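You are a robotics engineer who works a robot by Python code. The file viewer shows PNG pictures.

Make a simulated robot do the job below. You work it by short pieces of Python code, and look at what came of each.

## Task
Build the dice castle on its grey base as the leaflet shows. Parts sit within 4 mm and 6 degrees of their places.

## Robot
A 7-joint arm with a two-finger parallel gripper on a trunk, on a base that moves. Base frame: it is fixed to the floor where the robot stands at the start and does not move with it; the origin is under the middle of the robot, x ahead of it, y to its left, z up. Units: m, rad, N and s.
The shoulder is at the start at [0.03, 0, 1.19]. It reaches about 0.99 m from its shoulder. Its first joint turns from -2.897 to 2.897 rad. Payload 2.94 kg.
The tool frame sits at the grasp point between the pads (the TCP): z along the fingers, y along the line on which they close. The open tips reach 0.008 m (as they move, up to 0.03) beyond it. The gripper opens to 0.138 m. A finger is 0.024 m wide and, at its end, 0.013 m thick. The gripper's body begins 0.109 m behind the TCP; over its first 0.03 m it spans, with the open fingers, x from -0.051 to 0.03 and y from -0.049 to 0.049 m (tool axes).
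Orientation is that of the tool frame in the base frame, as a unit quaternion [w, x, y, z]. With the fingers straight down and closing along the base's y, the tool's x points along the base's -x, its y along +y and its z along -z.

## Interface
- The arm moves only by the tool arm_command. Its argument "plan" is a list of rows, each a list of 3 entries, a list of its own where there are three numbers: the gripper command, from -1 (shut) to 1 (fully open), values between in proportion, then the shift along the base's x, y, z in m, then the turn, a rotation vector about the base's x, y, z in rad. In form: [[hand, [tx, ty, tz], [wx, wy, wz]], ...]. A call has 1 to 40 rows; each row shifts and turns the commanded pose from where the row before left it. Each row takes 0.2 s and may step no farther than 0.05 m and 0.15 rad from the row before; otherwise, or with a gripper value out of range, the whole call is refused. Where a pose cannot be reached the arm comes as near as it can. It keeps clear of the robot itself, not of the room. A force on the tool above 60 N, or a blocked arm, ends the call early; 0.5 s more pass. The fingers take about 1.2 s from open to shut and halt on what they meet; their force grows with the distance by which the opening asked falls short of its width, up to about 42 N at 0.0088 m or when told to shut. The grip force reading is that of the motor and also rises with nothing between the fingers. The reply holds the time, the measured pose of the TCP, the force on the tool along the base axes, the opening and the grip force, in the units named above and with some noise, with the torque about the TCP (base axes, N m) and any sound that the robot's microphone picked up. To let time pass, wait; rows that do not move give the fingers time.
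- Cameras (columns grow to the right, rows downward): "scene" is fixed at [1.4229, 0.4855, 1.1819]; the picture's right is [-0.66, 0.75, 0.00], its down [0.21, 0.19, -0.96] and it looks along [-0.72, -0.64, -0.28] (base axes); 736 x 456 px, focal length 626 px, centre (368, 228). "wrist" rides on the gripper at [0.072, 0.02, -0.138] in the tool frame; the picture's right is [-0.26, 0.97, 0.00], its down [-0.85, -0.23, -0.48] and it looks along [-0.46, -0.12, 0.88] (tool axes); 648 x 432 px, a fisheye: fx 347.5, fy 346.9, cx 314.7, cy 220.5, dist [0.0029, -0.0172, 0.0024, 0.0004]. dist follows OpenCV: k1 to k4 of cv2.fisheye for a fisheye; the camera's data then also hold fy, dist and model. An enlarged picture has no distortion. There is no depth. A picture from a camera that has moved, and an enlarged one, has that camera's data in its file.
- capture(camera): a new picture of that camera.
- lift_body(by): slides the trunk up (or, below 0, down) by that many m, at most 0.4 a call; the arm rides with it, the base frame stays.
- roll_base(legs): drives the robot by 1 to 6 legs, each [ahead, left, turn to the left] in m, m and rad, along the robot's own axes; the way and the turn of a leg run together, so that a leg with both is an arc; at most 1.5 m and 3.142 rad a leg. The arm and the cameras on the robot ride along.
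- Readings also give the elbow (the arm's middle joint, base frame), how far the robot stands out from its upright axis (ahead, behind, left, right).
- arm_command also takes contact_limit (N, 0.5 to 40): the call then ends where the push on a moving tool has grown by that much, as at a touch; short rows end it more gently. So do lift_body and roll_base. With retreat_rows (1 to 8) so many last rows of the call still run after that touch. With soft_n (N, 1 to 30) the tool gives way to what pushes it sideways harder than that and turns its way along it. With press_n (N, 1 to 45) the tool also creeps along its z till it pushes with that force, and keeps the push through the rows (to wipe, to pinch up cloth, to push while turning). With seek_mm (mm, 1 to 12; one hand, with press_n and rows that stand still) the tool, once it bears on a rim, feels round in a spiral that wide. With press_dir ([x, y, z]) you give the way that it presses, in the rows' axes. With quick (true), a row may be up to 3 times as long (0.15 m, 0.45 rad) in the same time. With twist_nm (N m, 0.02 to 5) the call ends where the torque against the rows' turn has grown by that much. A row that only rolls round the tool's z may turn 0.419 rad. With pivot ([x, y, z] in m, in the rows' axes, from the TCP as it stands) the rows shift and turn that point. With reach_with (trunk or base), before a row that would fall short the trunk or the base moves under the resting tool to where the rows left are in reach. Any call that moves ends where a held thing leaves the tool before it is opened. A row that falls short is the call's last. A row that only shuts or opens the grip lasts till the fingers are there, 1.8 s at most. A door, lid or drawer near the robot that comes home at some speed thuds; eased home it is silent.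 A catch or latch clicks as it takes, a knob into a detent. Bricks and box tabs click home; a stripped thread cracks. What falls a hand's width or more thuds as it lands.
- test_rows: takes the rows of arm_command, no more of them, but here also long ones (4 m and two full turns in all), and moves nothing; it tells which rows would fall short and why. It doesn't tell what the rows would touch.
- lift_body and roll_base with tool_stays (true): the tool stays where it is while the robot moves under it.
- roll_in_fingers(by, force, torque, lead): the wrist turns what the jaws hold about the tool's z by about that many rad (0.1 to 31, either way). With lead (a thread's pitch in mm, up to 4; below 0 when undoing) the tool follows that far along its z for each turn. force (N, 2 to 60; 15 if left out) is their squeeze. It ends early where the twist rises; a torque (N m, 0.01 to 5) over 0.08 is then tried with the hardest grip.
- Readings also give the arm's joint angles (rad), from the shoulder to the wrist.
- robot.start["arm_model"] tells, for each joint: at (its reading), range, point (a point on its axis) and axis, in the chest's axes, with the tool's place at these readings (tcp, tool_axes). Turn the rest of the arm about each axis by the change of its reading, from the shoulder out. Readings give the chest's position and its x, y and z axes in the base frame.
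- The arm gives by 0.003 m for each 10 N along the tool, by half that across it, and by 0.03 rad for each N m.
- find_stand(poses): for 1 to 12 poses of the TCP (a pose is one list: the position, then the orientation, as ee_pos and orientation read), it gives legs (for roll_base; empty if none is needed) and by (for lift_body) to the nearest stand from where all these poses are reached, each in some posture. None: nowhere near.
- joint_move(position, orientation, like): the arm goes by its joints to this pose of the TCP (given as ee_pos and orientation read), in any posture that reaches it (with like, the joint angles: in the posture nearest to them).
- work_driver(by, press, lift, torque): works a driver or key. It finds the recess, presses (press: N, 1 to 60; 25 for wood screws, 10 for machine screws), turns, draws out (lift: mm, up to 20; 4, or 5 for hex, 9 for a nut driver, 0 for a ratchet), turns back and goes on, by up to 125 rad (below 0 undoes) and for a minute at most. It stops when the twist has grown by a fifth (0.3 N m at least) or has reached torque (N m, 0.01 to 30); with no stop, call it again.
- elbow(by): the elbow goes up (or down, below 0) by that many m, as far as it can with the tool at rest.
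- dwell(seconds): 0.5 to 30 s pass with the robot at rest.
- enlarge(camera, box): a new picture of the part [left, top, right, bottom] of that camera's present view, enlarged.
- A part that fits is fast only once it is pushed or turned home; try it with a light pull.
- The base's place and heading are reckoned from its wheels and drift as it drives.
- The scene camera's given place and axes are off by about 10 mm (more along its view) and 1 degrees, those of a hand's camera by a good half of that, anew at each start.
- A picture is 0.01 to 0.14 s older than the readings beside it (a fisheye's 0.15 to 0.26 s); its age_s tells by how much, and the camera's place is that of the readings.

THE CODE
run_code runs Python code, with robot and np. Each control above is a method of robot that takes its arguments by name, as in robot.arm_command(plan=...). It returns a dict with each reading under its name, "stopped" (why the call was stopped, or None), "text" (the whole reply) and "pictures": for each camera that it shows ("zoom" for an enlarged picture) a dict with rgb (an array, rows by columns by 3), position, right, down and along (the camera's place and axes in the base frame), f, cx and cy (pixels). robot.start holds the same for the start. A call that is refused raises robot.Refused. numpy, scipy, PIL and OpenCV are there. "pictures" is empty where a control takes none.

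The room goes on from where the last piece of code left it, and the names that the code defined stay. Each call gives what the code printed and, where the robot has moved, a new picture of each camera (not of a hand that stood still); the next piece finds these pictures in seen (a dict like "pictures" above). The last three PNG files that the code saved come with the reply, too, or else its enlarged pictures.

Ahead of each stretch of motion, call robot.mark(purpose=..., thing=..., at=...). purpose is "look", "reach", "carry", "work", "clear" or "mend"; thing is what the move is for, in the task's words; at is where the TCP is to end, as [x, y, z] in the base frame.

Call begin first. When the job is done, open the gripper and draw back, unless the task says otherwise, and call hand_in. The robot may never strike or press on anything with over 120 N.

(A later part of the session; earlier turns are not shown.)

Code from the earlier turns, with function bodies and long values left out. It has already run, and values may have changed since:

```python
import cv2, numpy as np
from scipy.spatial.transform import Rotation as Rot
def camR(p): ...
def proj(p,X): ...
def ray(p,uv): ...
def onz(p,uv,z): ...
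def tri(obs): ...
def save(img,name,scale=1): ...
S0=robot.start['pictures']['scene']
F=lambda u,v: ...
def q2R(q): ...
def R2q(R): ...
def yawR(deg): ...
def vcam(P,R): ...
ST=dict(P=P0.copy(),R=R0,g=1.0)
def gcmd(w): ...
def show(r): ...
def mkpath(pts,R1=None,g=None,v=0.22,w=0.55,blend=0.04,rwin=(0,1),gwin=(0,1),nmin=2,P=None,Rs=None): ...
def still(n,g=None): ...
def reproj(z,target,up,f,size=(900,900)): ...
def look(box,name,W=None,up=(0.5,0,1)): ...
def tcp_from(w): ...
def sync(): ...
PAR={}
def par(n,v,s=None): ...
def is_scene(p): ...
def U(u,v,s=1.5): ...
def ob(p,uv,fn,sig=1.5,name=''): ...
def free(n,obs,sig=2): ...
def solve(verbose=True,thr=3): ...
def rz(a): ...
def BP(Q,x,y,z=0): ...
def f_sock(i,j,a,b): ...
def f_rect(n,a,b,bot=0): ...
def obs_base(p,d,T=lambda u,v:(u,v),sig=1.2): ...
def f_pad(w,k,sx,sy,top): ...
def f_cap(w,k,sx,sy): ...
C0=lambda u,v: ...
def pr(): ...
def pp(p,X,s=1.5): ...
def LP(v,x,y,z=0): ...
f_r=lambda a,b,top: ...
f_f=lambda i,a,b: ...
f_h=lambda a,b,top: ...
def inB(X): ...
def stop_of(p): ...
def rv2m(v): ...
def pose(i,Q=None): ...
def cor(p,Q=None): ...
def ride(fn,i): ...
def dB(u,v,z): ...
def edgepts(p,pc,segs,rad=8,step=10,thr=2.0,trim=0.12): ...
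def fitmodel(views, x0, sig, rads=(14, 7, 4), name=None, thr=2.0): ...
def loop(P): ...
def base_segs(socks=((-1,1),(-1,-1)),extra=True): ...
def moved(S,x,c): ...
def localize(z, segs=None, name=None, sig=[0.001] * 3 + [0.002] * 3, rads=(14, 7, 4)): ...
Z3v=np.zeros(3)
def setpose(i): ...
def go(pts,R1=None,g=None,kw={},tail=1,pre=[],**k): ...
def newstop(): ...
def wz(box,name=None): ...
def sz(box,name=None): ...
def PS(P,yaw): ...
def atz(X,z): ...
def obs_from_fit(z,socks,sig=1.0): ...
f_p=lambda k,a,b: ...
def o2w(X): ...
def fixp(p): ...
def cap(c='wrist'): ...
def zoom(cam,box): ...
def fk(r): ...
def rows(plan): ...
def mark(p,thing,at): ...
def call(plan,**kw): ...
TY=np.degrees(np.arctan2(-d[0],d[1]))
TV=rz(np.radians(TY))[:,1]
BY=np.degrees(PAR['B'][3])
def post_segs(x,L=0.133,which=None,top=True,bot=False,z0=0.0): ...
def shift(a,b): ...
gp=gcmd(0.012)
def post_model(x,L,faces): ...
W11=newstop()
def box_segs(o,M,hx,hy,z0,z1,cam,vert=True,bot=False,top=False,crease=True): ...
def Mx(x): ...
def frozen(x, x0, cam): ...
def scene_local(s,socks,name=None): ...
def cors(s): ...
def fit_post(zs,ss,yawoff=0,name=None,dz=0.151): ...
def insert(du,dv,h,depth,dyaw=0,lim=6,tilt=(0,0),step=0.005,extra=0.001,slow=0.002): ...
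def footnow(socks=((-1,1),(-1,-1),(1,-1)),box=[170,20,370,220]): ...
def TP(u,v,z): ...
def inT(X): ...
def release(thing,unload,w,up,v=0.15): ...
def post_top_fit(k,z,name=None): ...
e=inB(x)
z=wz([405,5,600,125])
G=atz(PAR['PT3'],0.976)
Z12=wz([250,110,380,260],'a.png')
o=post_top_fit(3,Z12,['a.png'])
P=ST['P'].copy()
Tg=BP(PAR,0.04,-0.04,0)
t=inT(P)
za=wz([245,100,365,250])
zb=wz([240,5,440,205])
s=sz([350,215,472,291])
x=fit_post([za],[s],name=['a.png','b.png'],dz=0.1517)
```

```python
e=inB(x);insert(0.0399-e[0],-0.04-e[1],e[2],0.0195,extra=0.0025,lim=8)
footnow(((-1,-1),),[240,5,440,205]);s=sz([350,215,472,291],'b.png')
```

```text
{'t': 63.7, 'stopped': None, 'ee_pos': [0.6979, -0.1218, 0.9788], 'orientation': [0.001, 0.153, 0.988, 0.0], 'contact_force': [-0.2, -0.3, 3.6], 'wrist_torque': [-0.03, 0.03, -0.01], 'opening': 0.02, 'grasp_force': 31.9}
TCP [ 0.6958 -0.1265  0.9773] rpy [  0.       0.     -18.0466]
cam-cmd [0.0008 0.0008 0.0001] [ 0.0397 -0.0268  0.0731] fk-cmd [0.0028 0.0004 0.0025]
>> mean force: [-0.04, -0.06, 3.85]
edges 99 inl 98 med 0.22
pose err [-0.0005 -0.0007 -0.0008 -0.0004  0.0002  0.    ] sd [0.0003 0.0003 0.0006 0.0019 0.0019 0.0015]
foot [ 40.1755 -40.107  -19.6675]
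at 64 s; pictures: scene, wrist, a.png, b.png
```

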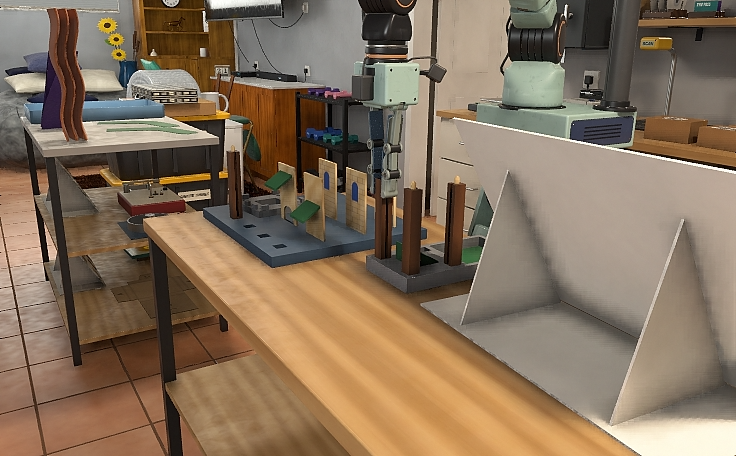

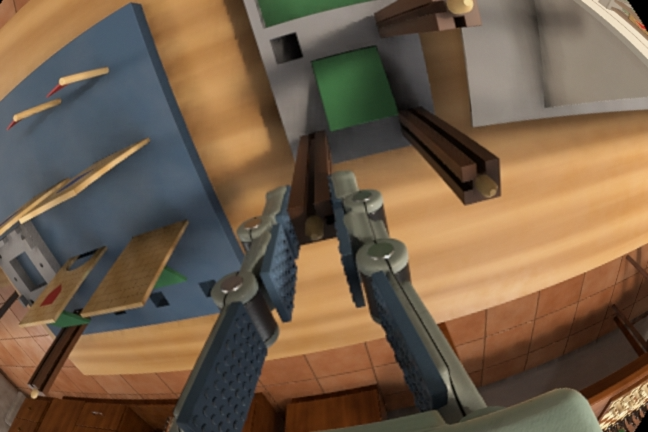

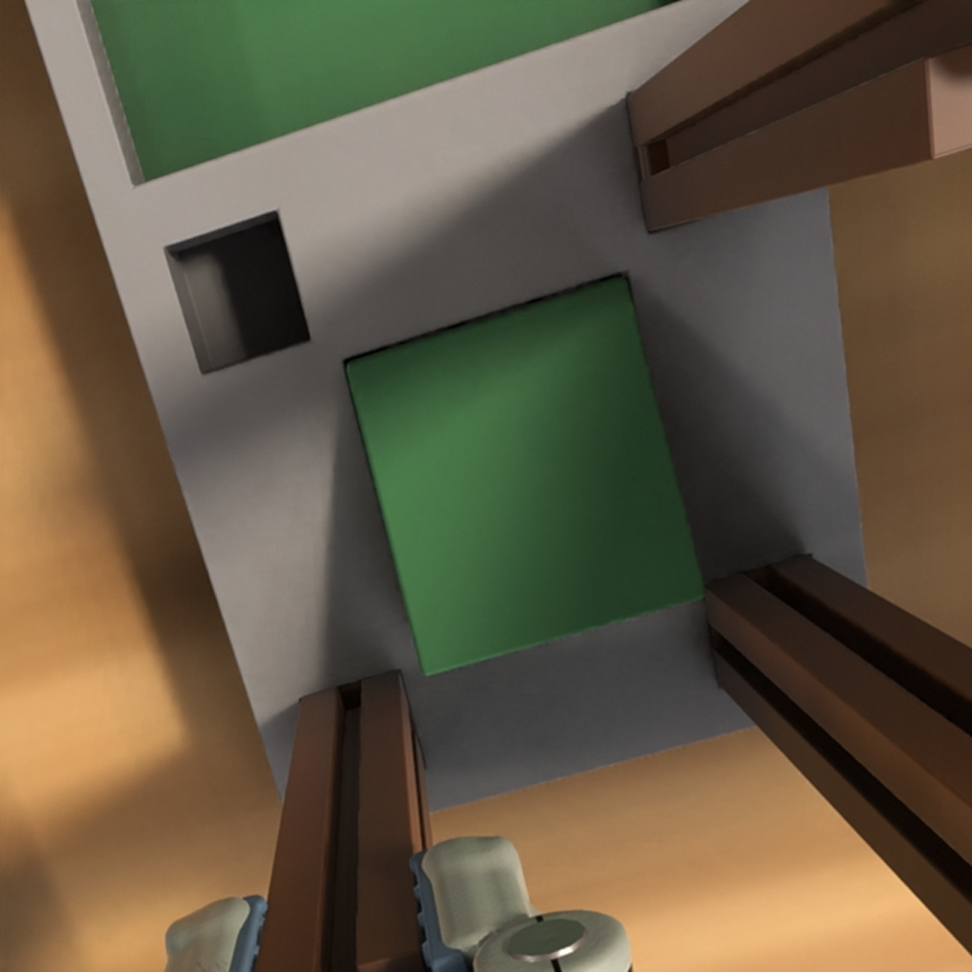

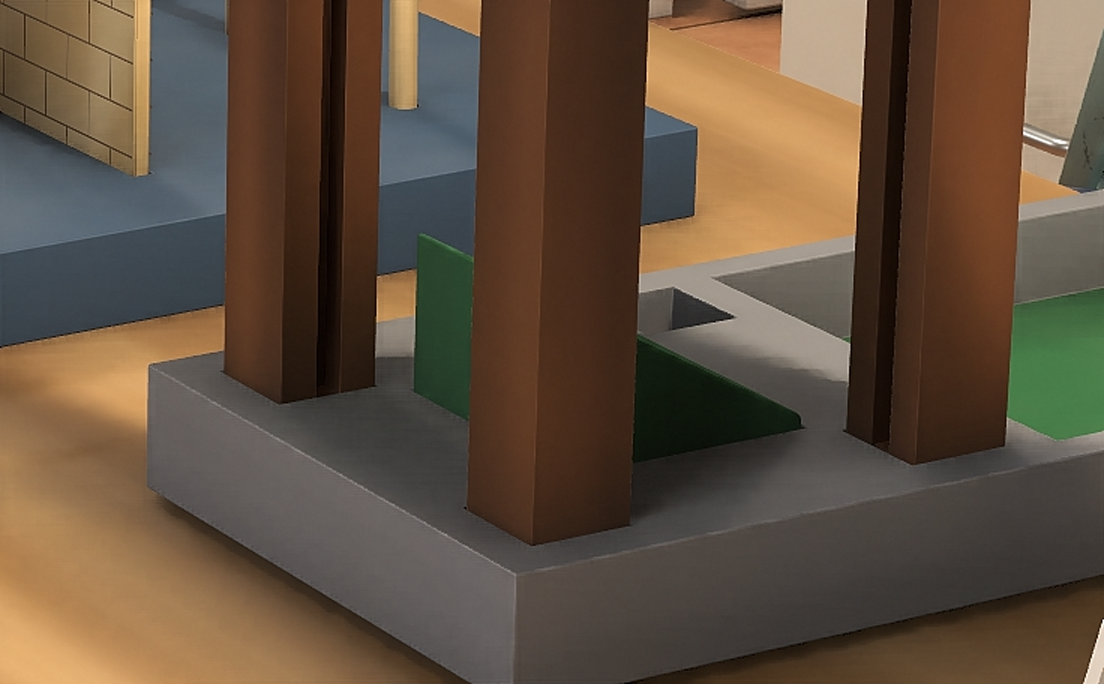

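```python
release('third corner post',0.001,0.036,0.05)
G=atz(PAR['PT4'],0.976)-0.0004*TV;mark('reach','fourth corner post',G)
go([atz(ST['P'],1.04),atz(G,1.04),G],yawR(TY+90),blend=0.025,v=0.22,w=0.72,rwin=(0,0.87),tail=3)
W13=newstop();Z13=wz([250,110,380,260])
o=post_top_fit(4,Z13,['a.png']);Z13b=wz([315,0,515,170],'b.png')
```

```text
{'t': 65.4, 'stopped': None, 'ee_pos': [0.6986, -0.1207, 1.0265], 'orientation': [0.001, 0.153, 0.988, 0.0], 'contact_force': [-0.4, -0.8, 0.1], 'wrist_torque': [0.0, 0.01, -0.01], 'opening': 0.0359, 'grasp_force': 0.1}
TCP [ 0.6958 -0.1265  1.0283] rpy [  0.       0.     -18.0466]
cam-cmd [ 0.0011  0.0008 -0.002 ] [ 0.0005 -0.0421  0.0657] fk-cmd [0.0037 0.0022 0.001 ]
{'t': 69.5, 'stopped': None, 'ee_pos': [0.7057, -0.4976, 0.9758], 'orientation': [0.0, -0.601, 0.799, 0.001], 'contact_force': [0.3, -0.1, -0.5], 'wrist_torque': [-0.03, 0.0, 0.01], 'opening': 0.0359, 'grasp_force': 0.1}
TCP [ 0.7023 -0.5043  0.976 ] rpy [ 0.      0.     73.4883]
cam-cmd [ 0.0006  0.0005 -0.0005] [ 0.1511  0.0356 -0.0126] fk-cmd [0.0023 0.0011 0.0021]
>> mean force: [-0.28, 0.01, -0.2]
edges 126 inl 109 med 0.21
post in tool mm [ 1.0082 -0.9702  2.5132] yaw -16.71288168573423
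at 70 s; pictures: scene, wrist, a.png, b.png
```

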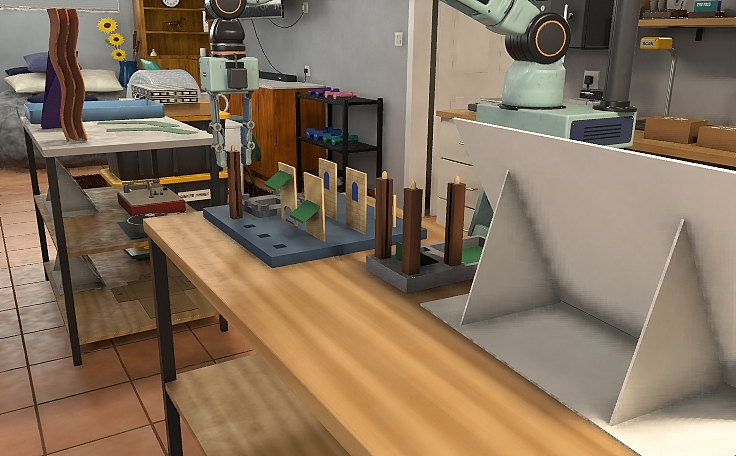

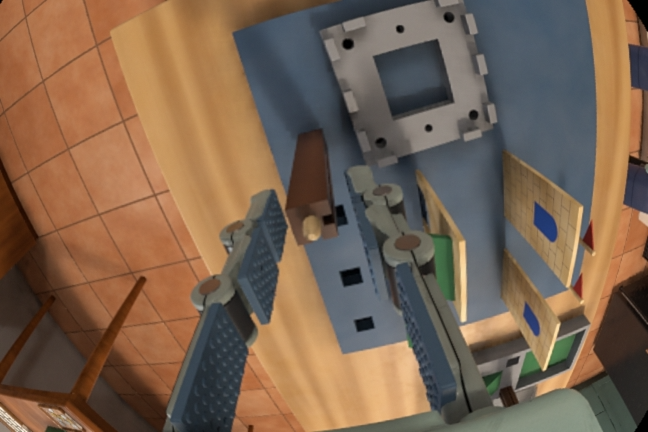

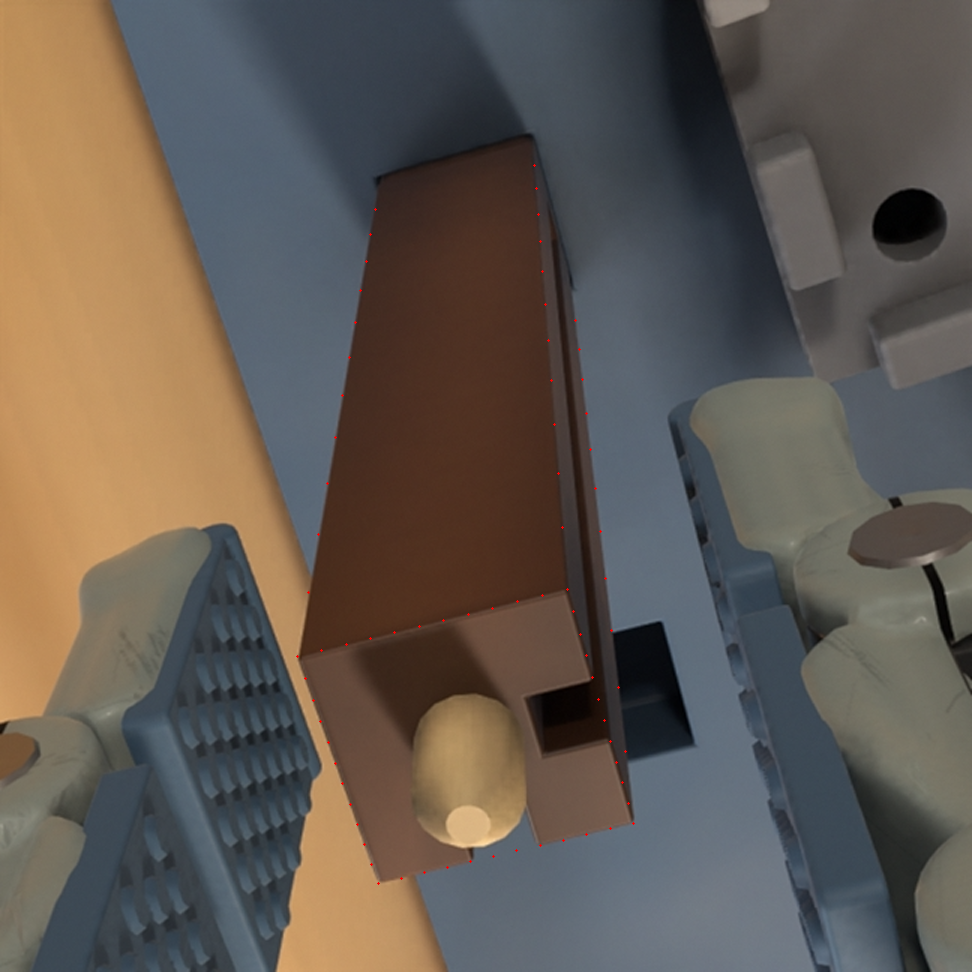

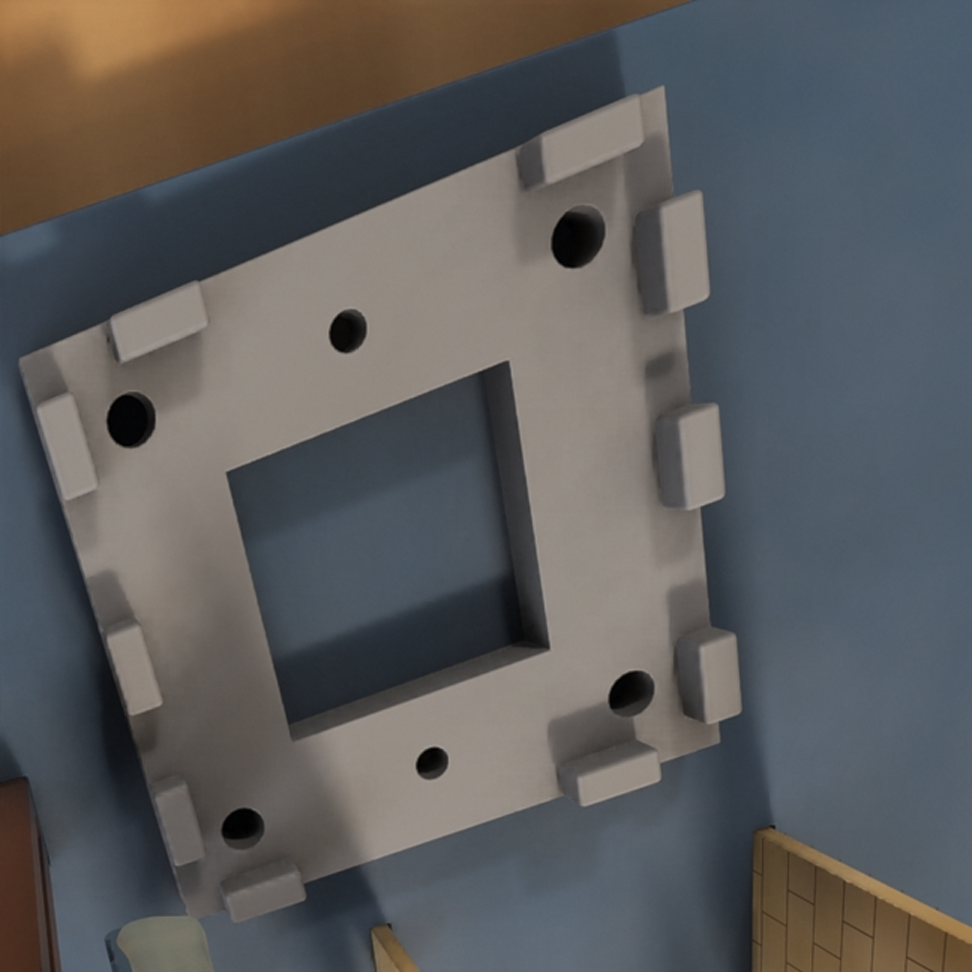

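```python
call([[gcmd(0.026),ST['R'].apply([o[0]*0.6,o[1],o[2]-0.0027]),Z3v]]+still(2,gp))
P=ST['P'].copy();Tg=BP(PAR,-0.04,-0.04,0)-np.array([0.0003,0.0003,0]);mark('carry','fourth corner post',atz(Tg,0.978));t=inT(P);print(t,inT(Tg))
go([atz(P,1.04),TP(t[0],-0.01,1.04),TP(0.64,0.015,1.04),atz(Tg,1.035),atz(Tg,1.005)],yawR(BY),blend=0.03,v=0.19,w=0.72,rwin=(0.1,0.9),tail=3)
newstop();za=wz([245,100,365,250]);zb=wz([240,5,440,205]);s=sz([365,200,487,276])
localize(zb,base_segs((),True),name=['c.png'])
x=fit_post([za],[s],name=['a.png','b.png'],dz=0.152)
```

```text
{'t': 70.6, 'stopped': None, 'ee_pos': [0.7082, -0.4995, 0.9759], 'orientation': [0.0, -0.601, 0.799, 0.002], 'contact_force': [-0.1, -0.3, -0.3], 'wrist_torque': [0.02, 0.03, -0.01], 'opening': 0.0202, 'grasp_force': 33.0}
TCP [ 0.703  -0.5051  0.9762] rpy [ 0.      0.     73.4883]
cam-cmd [ 0.0007 -0.0001 -0.0014] [0.2202 0.0077 0.0002] fk-cmd [0.0016 0.0009 0.    ]
>> mean force: [0.0, 0.44, -0.33]
[ 0.8176 -0.2845  0.9762] [0.623  0.0786 0.8446]
{'t': 75.5, 'stopped': None, 'ee_pos': [0.6199, -0.097, 1.0034], 'orientation': [-0.002, 0.154, 0.988, 0.001], 'contact_force': [0.0, -0.6, -0.6], 'wrist_torque': [-0.01, -0.02, -0.03], 'opening': 0.0202, 'grasp_force': 32.5}
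TCP [ 0.6196 -0.1017  1.005 ] rpy [  0.       0.     -18.0466]
cam-cmd [ 0.0011 -0.0015 -0.0023] [ 0.0512  0.184  -0.0219] fk-cmd [ 0.002   0.0011 -0.    ]
>> mean force: [0.32, 0.02, -0.57]
edges 124 inl 124 med 0.1
pose err [-0.0011  0.0015 -0.0005  0.0009  0.0006  0.0006] sd [0.0003 0.0003 0.0003 0.0019 0.0019 0.0016]
edges 110 inl 103 med 0.3
foot in B (mm) [-42.0773 -40.5313   6.9613] sd [0.1443 0.1495 0.3183] yaw err -0.18444190231127067 0.32418226481436085 tilt(B) [-0.0703  0.8216  0.    ] w [19.813  19.7302] in tool [ 0.0013 -0.0002  0.1507]
at 76 s; pictures: scene, wrist, c.png, a.png, b.png
```

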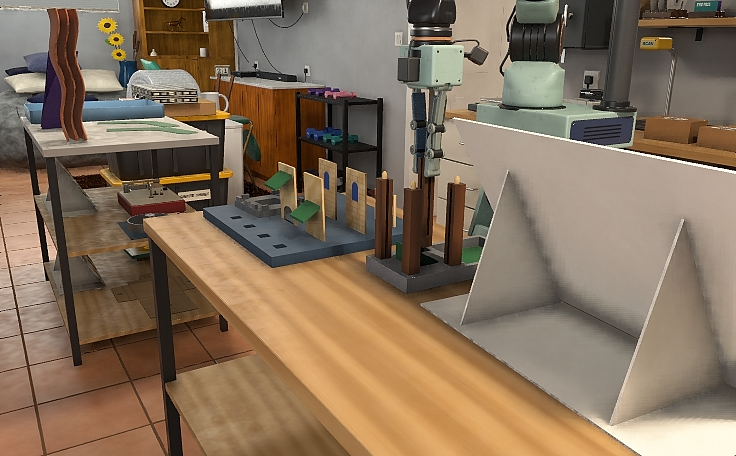

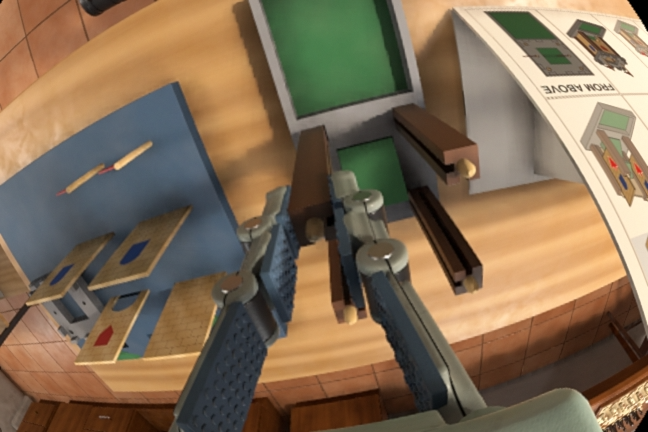

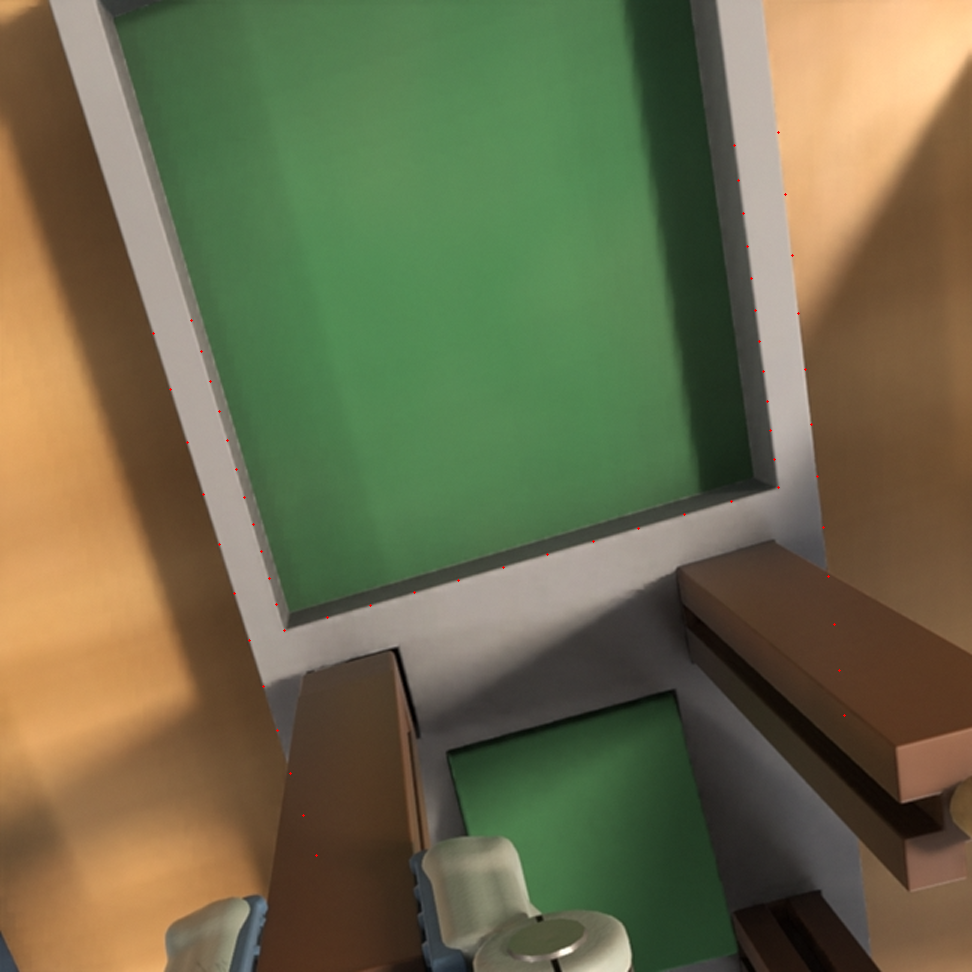

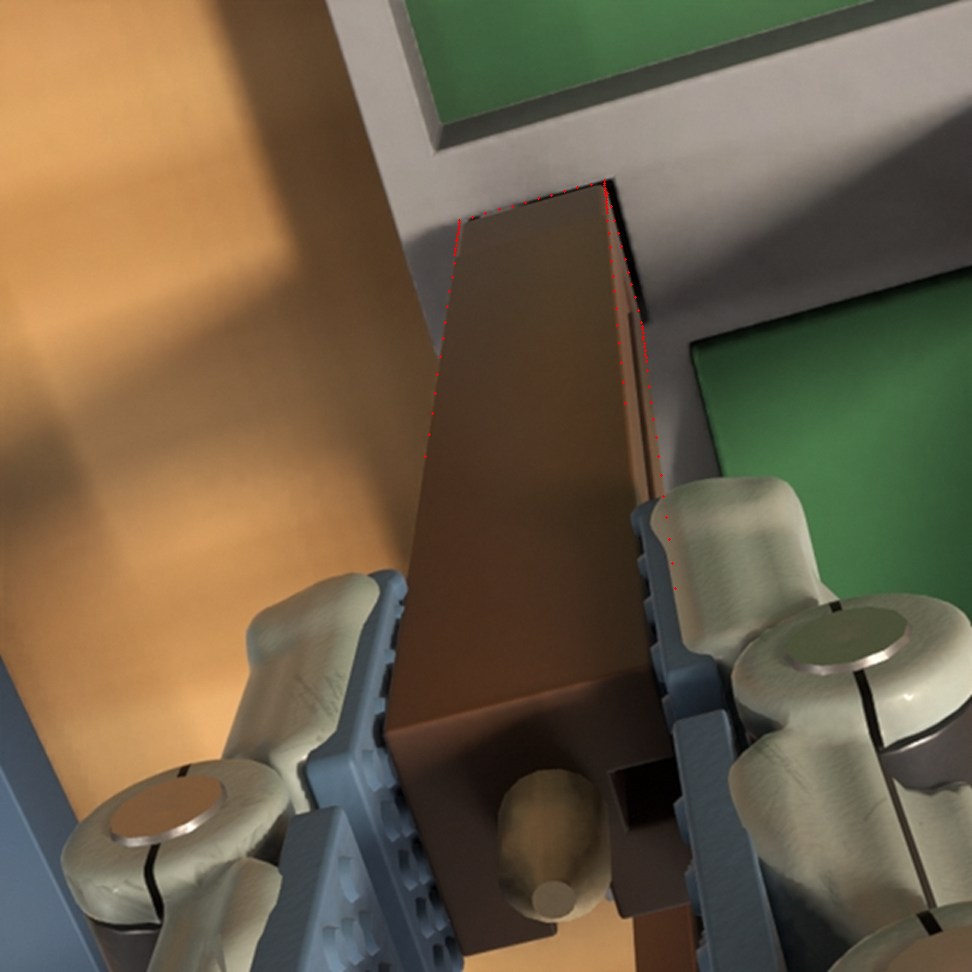

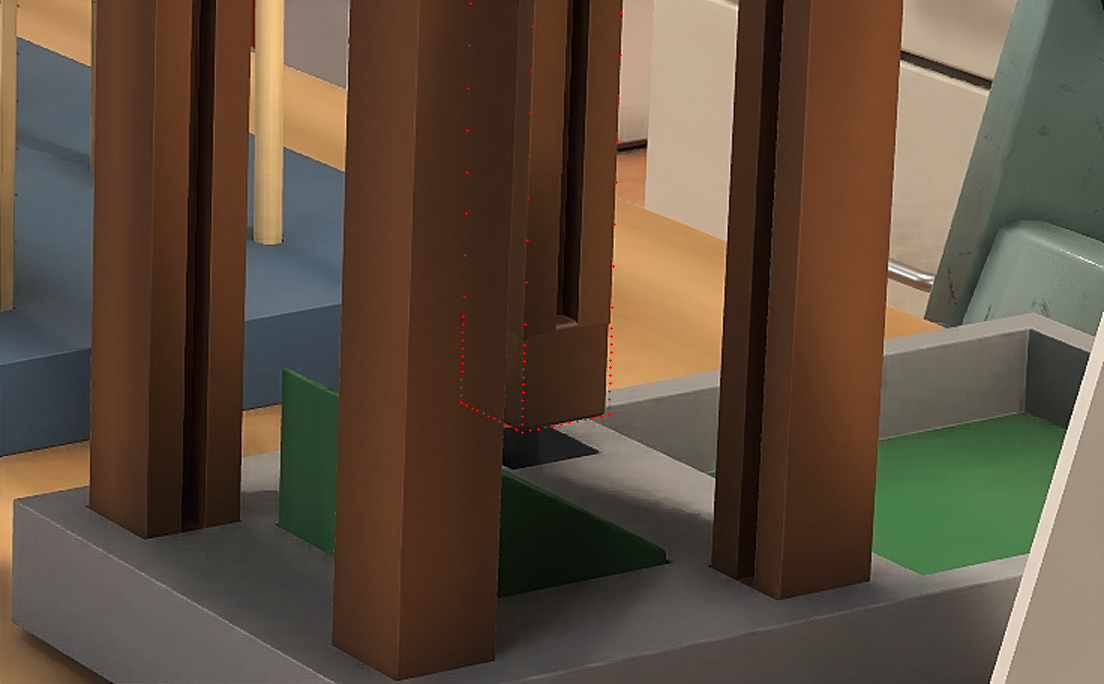

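```python
zc=wz([275,110,355,190]);pcw=cor(zc);pcs=cors(s)
x0=x[:6].copy();x0[:3]+=dB(0.0006,0,0)
def mk(S): S=np.array(S);return lambda x:(S-x0[:3])@Mx(x0)@Mx(x).T+x[:3]
A=box_segs(x0[:3],Mx(x0),0.00975,0.00975,0,0.017,pcw['position'],bot=True,crease=False)+box_segs(x0[:3],Mx(x0),0.0099,0.0099,0.021,0.07,pcw['position'],crease=False)
C=lambda a,b,z,w:x0[:3]+Mx(x0)@np.array([a*w,b*w,z])
B=[(C(-1,1,0,.00975),C(-1,1,0.017,.00975)),(C(-1,1,0,.00975),C(1,1,0,.00975)),(C(-1,1,0.021,.0099),C(-1,1,0.08,.0099))]
x2,sd=fitmodel([(zc,pcw,mk(A)),(s,pcs,mk(B))],x0,[0.002,0.002,0.002,0.005,0.005,0.005],rads=(4,3,3),name=['a.png','b.png'])
P,M=pose(ST['i']);print(inB(x2)*1000,sd,np.degrees(rz(PAR['B'][3]).T@[x2[4],x2[5],0]),np.degrees(x2[3])-BY,M.T@(x2[:3]-P),inB(P))
```

```text
edges 96 inl 88 med 0.26
[-41.8537 -40.3927   7.1564] [0.0001 0.0001 0.0003 0.0036 0.0017 0.0023] [0.0322 0.6855 0.    ] -0.15315585296960776 [ 0.001  -0.0001  0.1505] [-0.0402 -0.0404  0.1576]
at 76 s; pictures: a.png, b.png
```

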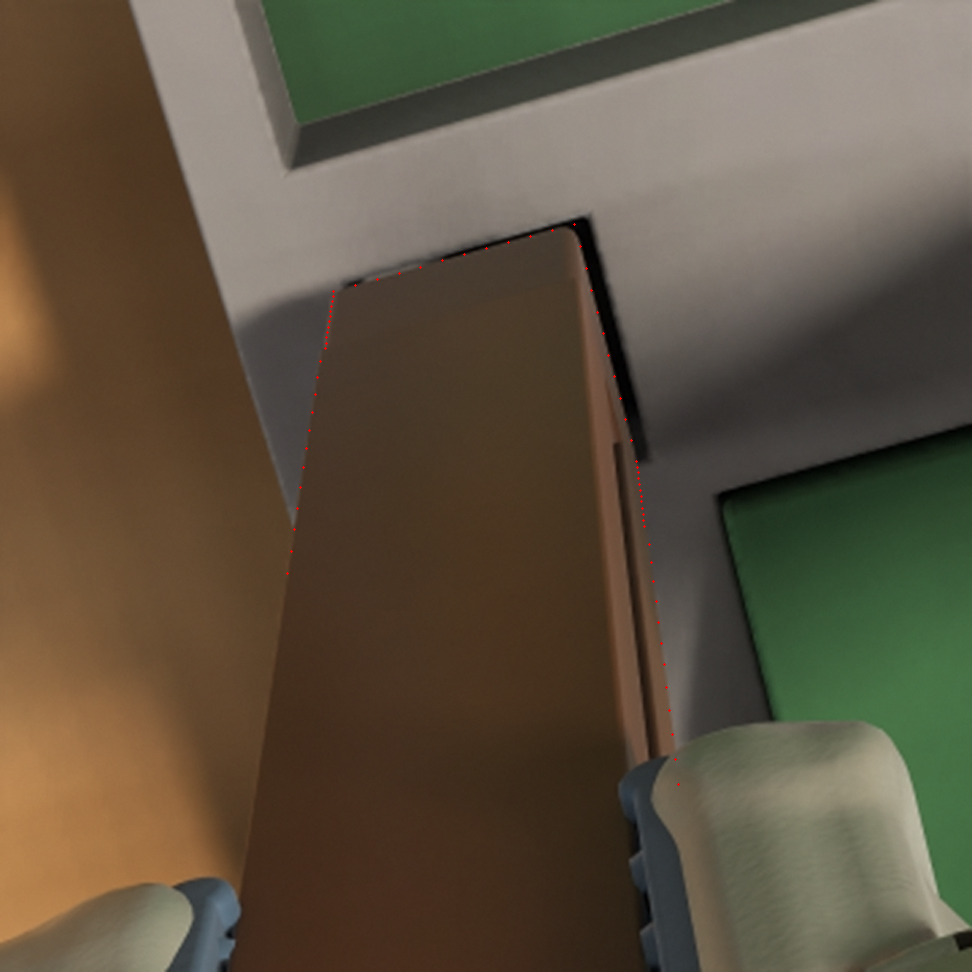

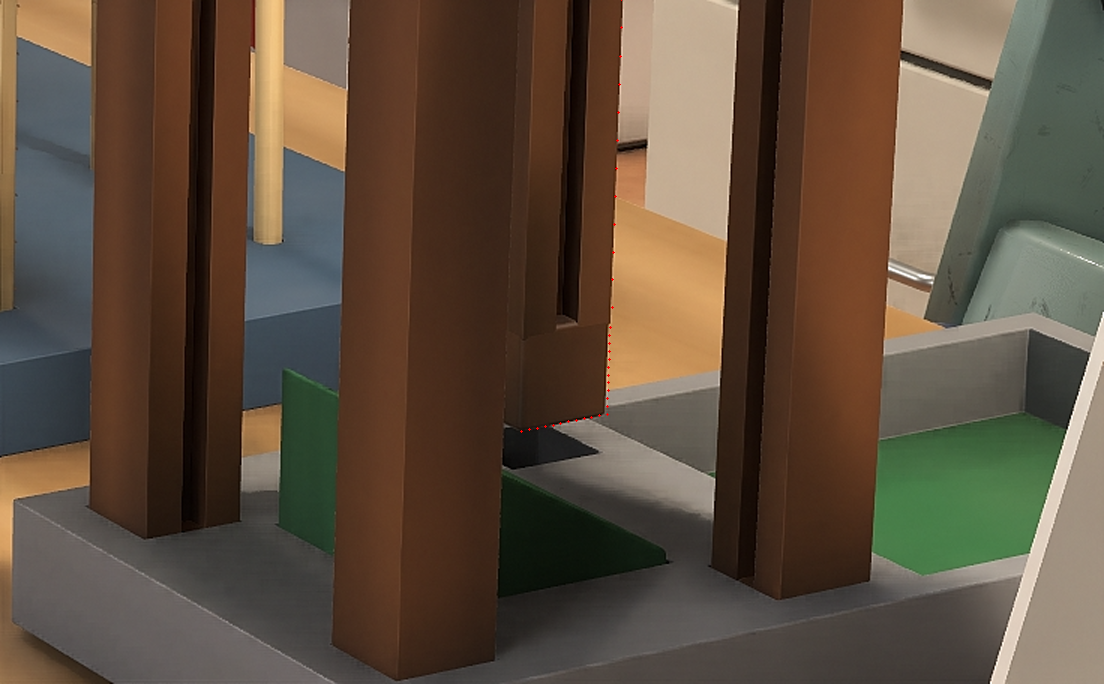

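```python
g=ST['g'];call([[g,dB(0.00035,0.0004,-0.002),dB(0,np.radians(-0.5),0)],[g,dB(0,0,-0.002),Z3v]]+still(3))
newstop();zb=wz([240,5,440,205]);s=sz([365,200,487,276]);localize(zb,base_segs((),True))
zc=wz([275,110,355,190]);pcw=cor(zc);pcs=cors(s)
P2,M2=pose(ST['i']);x0=x2.copy();x0[:3]=P2+M2@M.T@(x2[:3]-P);x0[4:6]+=Rot.from_matrix(M2@M.T).as_rotvec()[:2];print(inB(x0)*1000)
A=box_segs(x0[:3],Mx(x0),0.00975,0.00975,0,0.017,pcw['position'],bot=True,crease=False)+box_segs(x0[:3],Mx(x0),0.0099,0.0099,0.021,0.07,pcw['position'],crease=False)
B=[(C(-1,1,0,.0096),C(-1,1,0.017,.0096)),(C(-1,1,0,.00975),C(1,1,0,.00975)),(C(-1,1,0.021,.0099),C(-1,1,0.08,.0099))]
x3,sd=fitmodel([(zc,pcw,mk(A)),(s,pcs,mk(B))],x0,[0.002,0.002,0.002,0.005,0.005,0.005],rads=(4,3,3),name=['a.png','b.png'])
print(inB(x3)*1000,sd,np.degrees(rz(PAR['B'][3]).T@[x3[4],x3[5],0]))
```

```text
{'t': 76.6, 'stopped': None, 'ee_pos': [0.6212, -0.0961, 0.9999], 'orientation': [0.005, 0.152, 0.988, 0.001], 'contact_force': [0.9, -0.7, 0.0], 'wrist_torque': [-0.02, 0.0, 0.04], 'opening': 0.0202, 'grasp_force': 32.7}
TCP [ 0.6201 -0.1015  1.001 ] rpy [  0.      -0.5    -18.0466]
cam-cmd [ 0.0001 -0.0001 -0.0018] [ 0.1585 -0.1232  0.1664] fk-cmd [0.0013 0.0004 0.0001]
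>> mean force: [0.1, -0.28, -0.42]
edges 127 inl 124 med 0.16
pose err [-0.0004  0.0002 -0.0009 -0.      0.0001 -0.0005] sd [0.0003 0.0003 0.0003 0.0019 0.0019 0.0016]
[-39.754  -39.5863   3.1812]
edges 98 inl 93 med 0.26
[-39.8021 -39.6052   3.2193] [0.0001 0.0001 0.0004 0.0036 0.0018 0.0024] [0.1814 0.0032 0.    ]
at 77 s; pictures: scene, wrist, a.png, b.png
```

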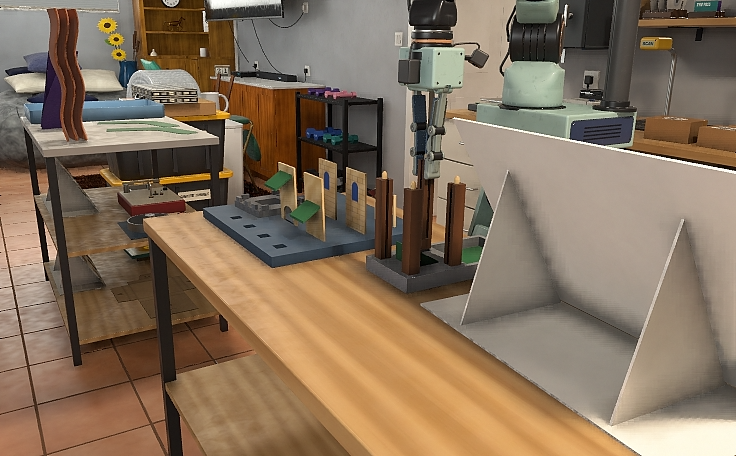

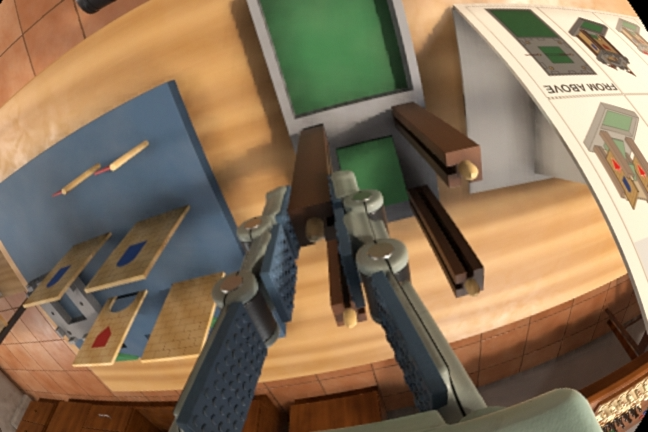

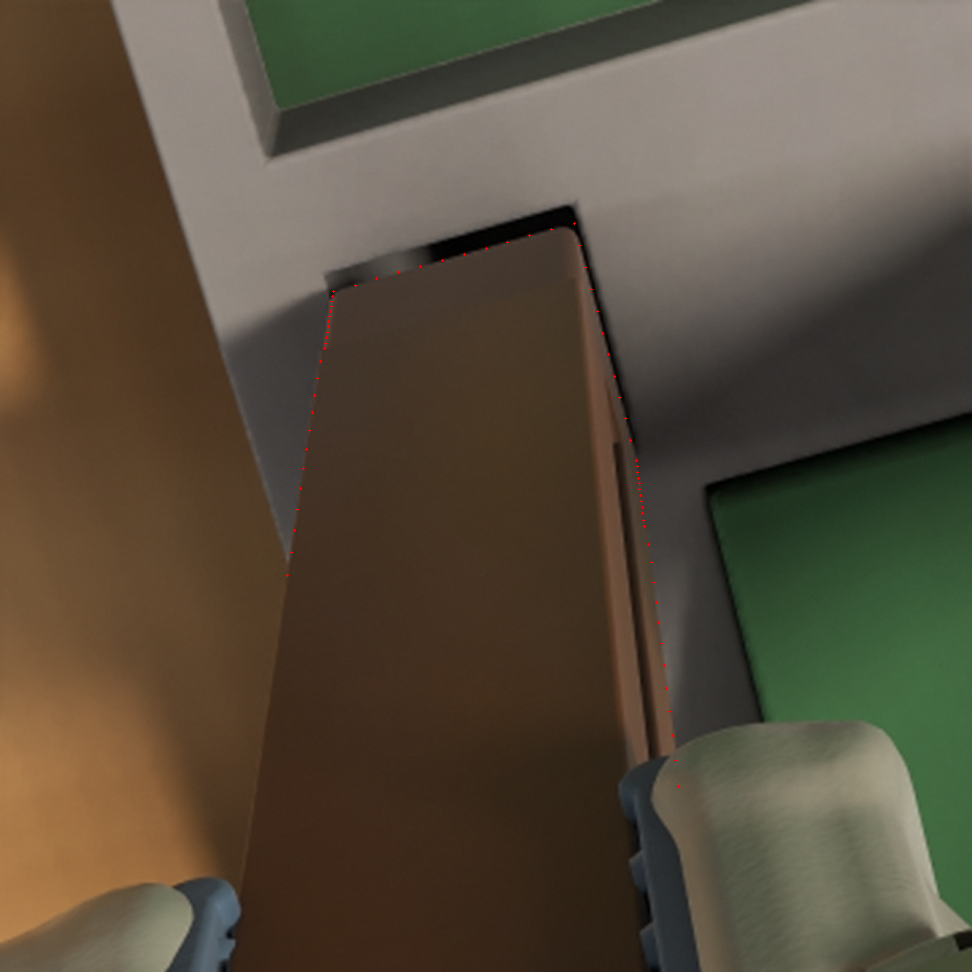

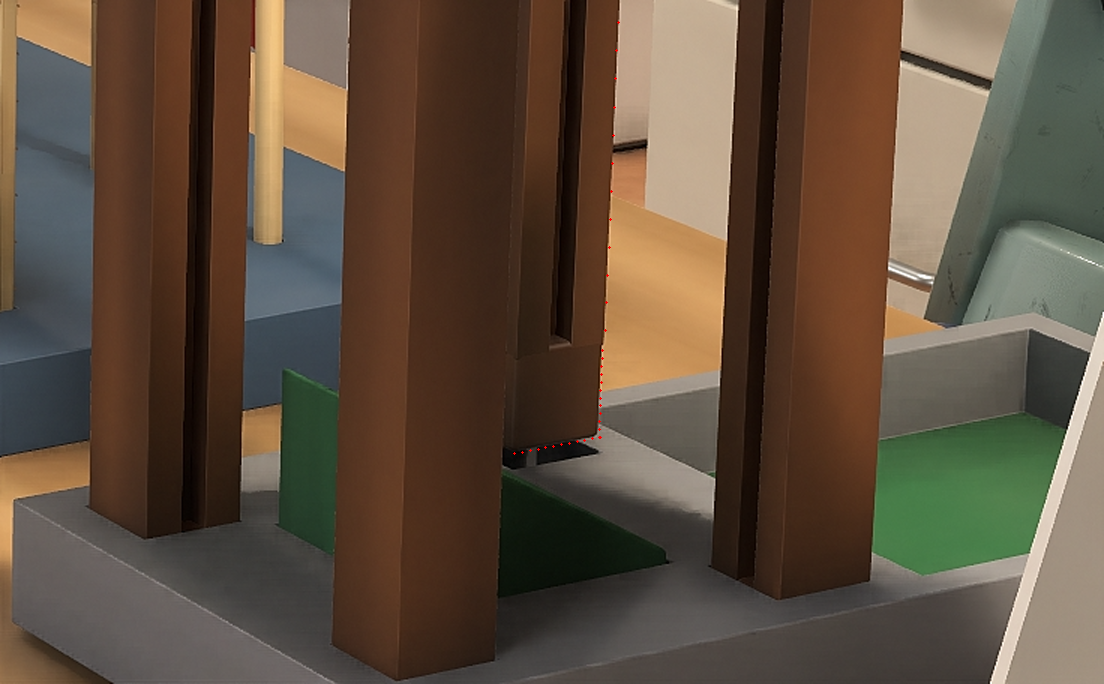

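```python
e=inB(x3);insert(-0.0401-e[0],-0.04-e[1],e[2],0.0195,extra=0.003,lim=8)
footnow((),[240,5,440,205]);s=sz([350,160,490,300],'b.png')
```

```text
{'t': 79.4, 'stopped': None, 'ee_pos': [0.6224, -0.0972, 0.9757], 'orientation': [0.003, 0.153, 0.988, -0.002], 'contact_force': [-0.5, 0.3, 7.3], 'wrist_torque': [0.07, 0.09, -0.02], 'opening': 0.0202, 'grasp_force': 32.6}
TCP [ 0.6197 -0.1017  0.9753] rpy [  0.      -0.5    -18.0466]
cam-cmd [-0.0003 -0.001   0.0006] [-0.147   0.1515  0.0669] fk-cmd [0.0018 0.0003 0.0022]
>> mean force: [-0.58, 0.59, 7.09]
edges 130 inl 129 med 0.18
pose err [ 0.0011  0.0012 -0.0007  0.0008 -0.0007 -0.0003] sd [0.0003 0.0003 0.0003 0.0019 0.0019 0.0015]
foot [-38.3553 -40.289  -21.0634]
at 79 s; pictures: scene, wrist, a.png, b.png
```

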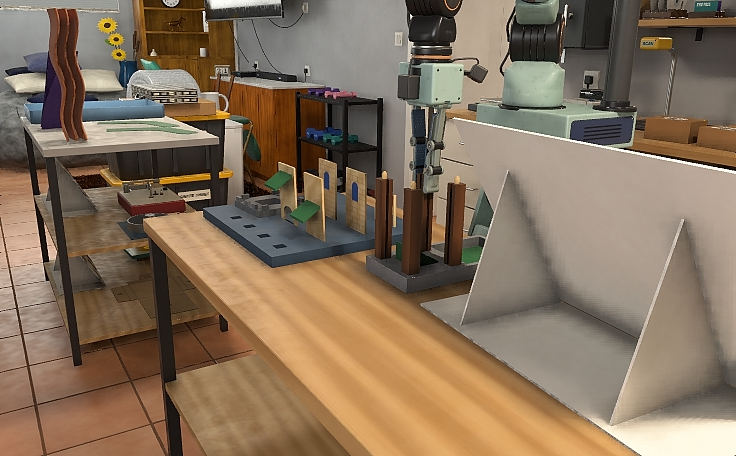

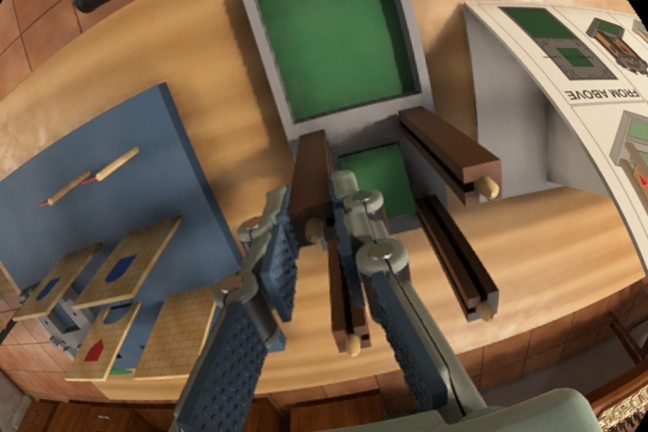

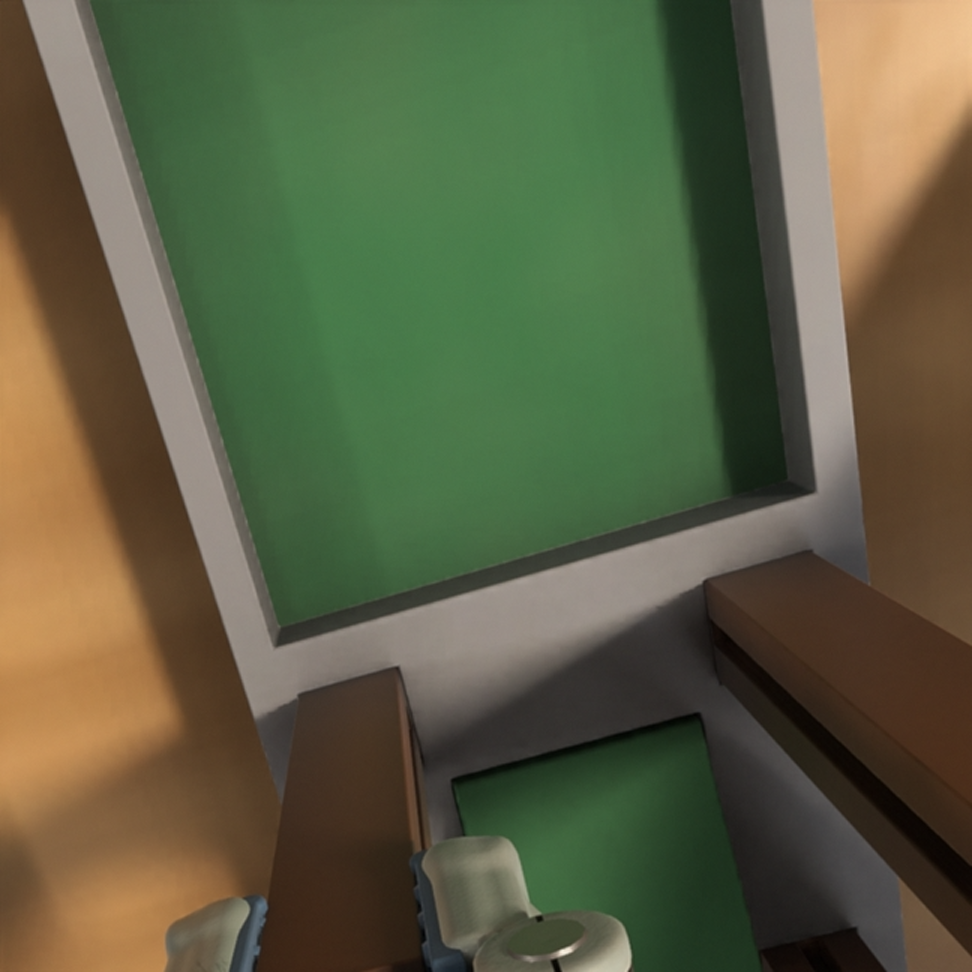

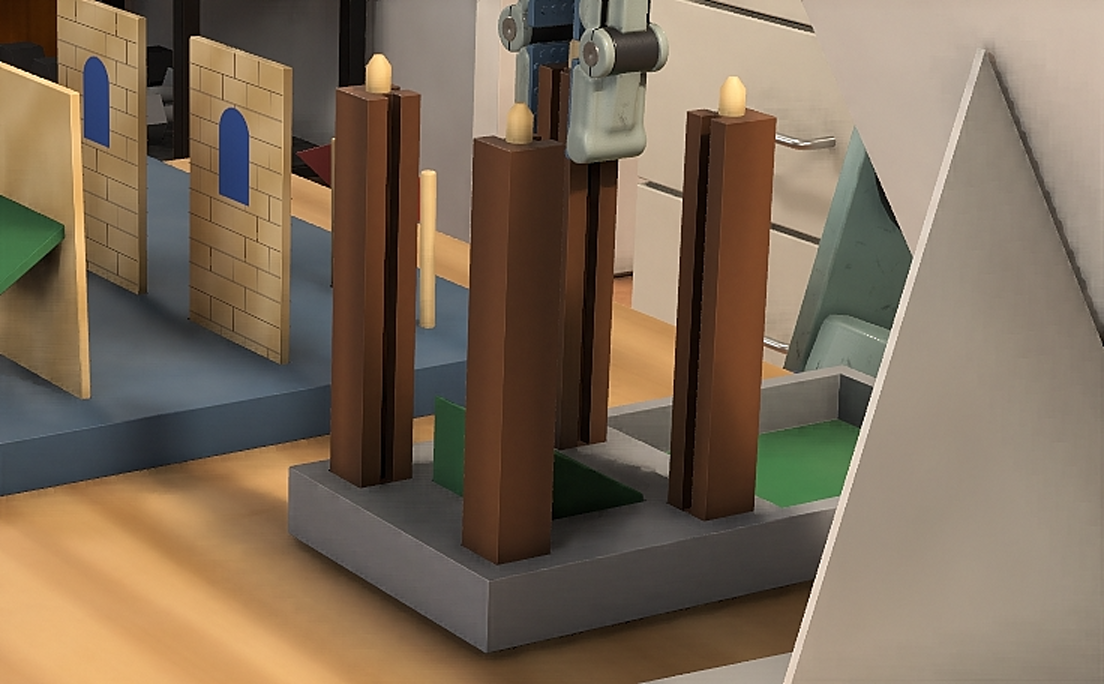

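```python
X,e=tri([(cor(W11),(549,264)),(cor(S0),(453,119))]);print('leaflet corner',X,inB(X),e)
for n in ('bkl','bkr','bkb','gtl','gtr','sAl','sAr','sAb','sBl','sBr','sBb'): print(n,inT(PAR[n]))
release('fourth corner post',0.002,0.036,0.05)
c=inT((PAR['bkl']+PAR['bkr'])/2);ub=inT(PAR['bkb'])[0]-0.0002
G=TP(ub,c[1],c[2]-0.025+0.0283+0.001);mark('reach','back wall',G);print(G)
go([atz(ST['P'],1.036),atz(G,1.03),G],yawR(TY+90),gcmd(0.024),blend=0.03,v=0.2,w=0.72,rwin=(0,0.78),gwin=(0.1,0.6),tail=3)
W14=newstop();Z14=wz([235,70,415,320],'a.png');S14=sz([260,130,390,250],'b.png')
```

```text
leaflet corner [0.7245 0.016  1.082 ] [0.023  0.104  0.2374] [array([-0.8,  1.2]), array([0.3, 0.1])]
bkl [ 0.7409 -0.0592  0.9523]
bkr [ 0.7406 -0.1276  0.9525]
bkb [ 0.7374 -0.0595  0.8391]
gtl [ 0.7407 -0.1696  0.9527]
gtr [ 0.7404 -0.2383  0.9526]
sAl [ 0.652  -0.0594  0.9526]
sAr [ 0.6519 -0.1279  0.9527]
sAb [ 0.6523 -0.0594  0.839 ]
sBl [ 0.6521 -0.1692  0.9528]
sBr [ 0.6518 -0.2376  0.9527]
sBb [ 0.6523 -0.1693  0.839 ]
{'t': 81.1, 'stopped': None, 'ee_pos': [0.6208, -0.0961, 1.025], 'orientation': [0.004, 0.153, 0.988, -0.002], 'contact_force': [0.2, 0.5, -0.5], 'wrist_torque': [-0.01, 0.0, 0.01], 'opening': 0.036, 'grasp_force': 0.1}
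TCP [ 0.6197 -0.1017  1.0273] rpy [  0.      -0.5    -18.0466]
cam-cmd [-0.0006  0.0001 -0.0013] [-0.1631 -0.0178 -0.0125] fk-cmd [ 0.0024  0.0003 -0.0019]
[ 0.6803 -0.2991  0.9567]
{'t': 85.6, 'stopped': None, 'ee_pos': [0.6835, -0.2939, 0.9552], 'orientation': [0.0, -0.602, 0.798, -0.001], 'contact_force': [-0.2, 0.6, -0.3], 'wrist_torque': [0.03, 0.0, 0.02], 'opening': 0.0225, 'grasp_force': 0.2}
TCP [ 0.6803 -0.2991  0.9567] rpy [ 0.      0.     73.4883]
cam-cmd [ 0.001  -0.0012 -0.0018] [-0.019  -0.0025 -0.0163] fk-cmd [ 0.0028 -0.0007 -0.0015]
>> mean force: [0.11, -0.1, 0.25]
at 86 s; pictures: scene, wrist, a.png, b.png
```

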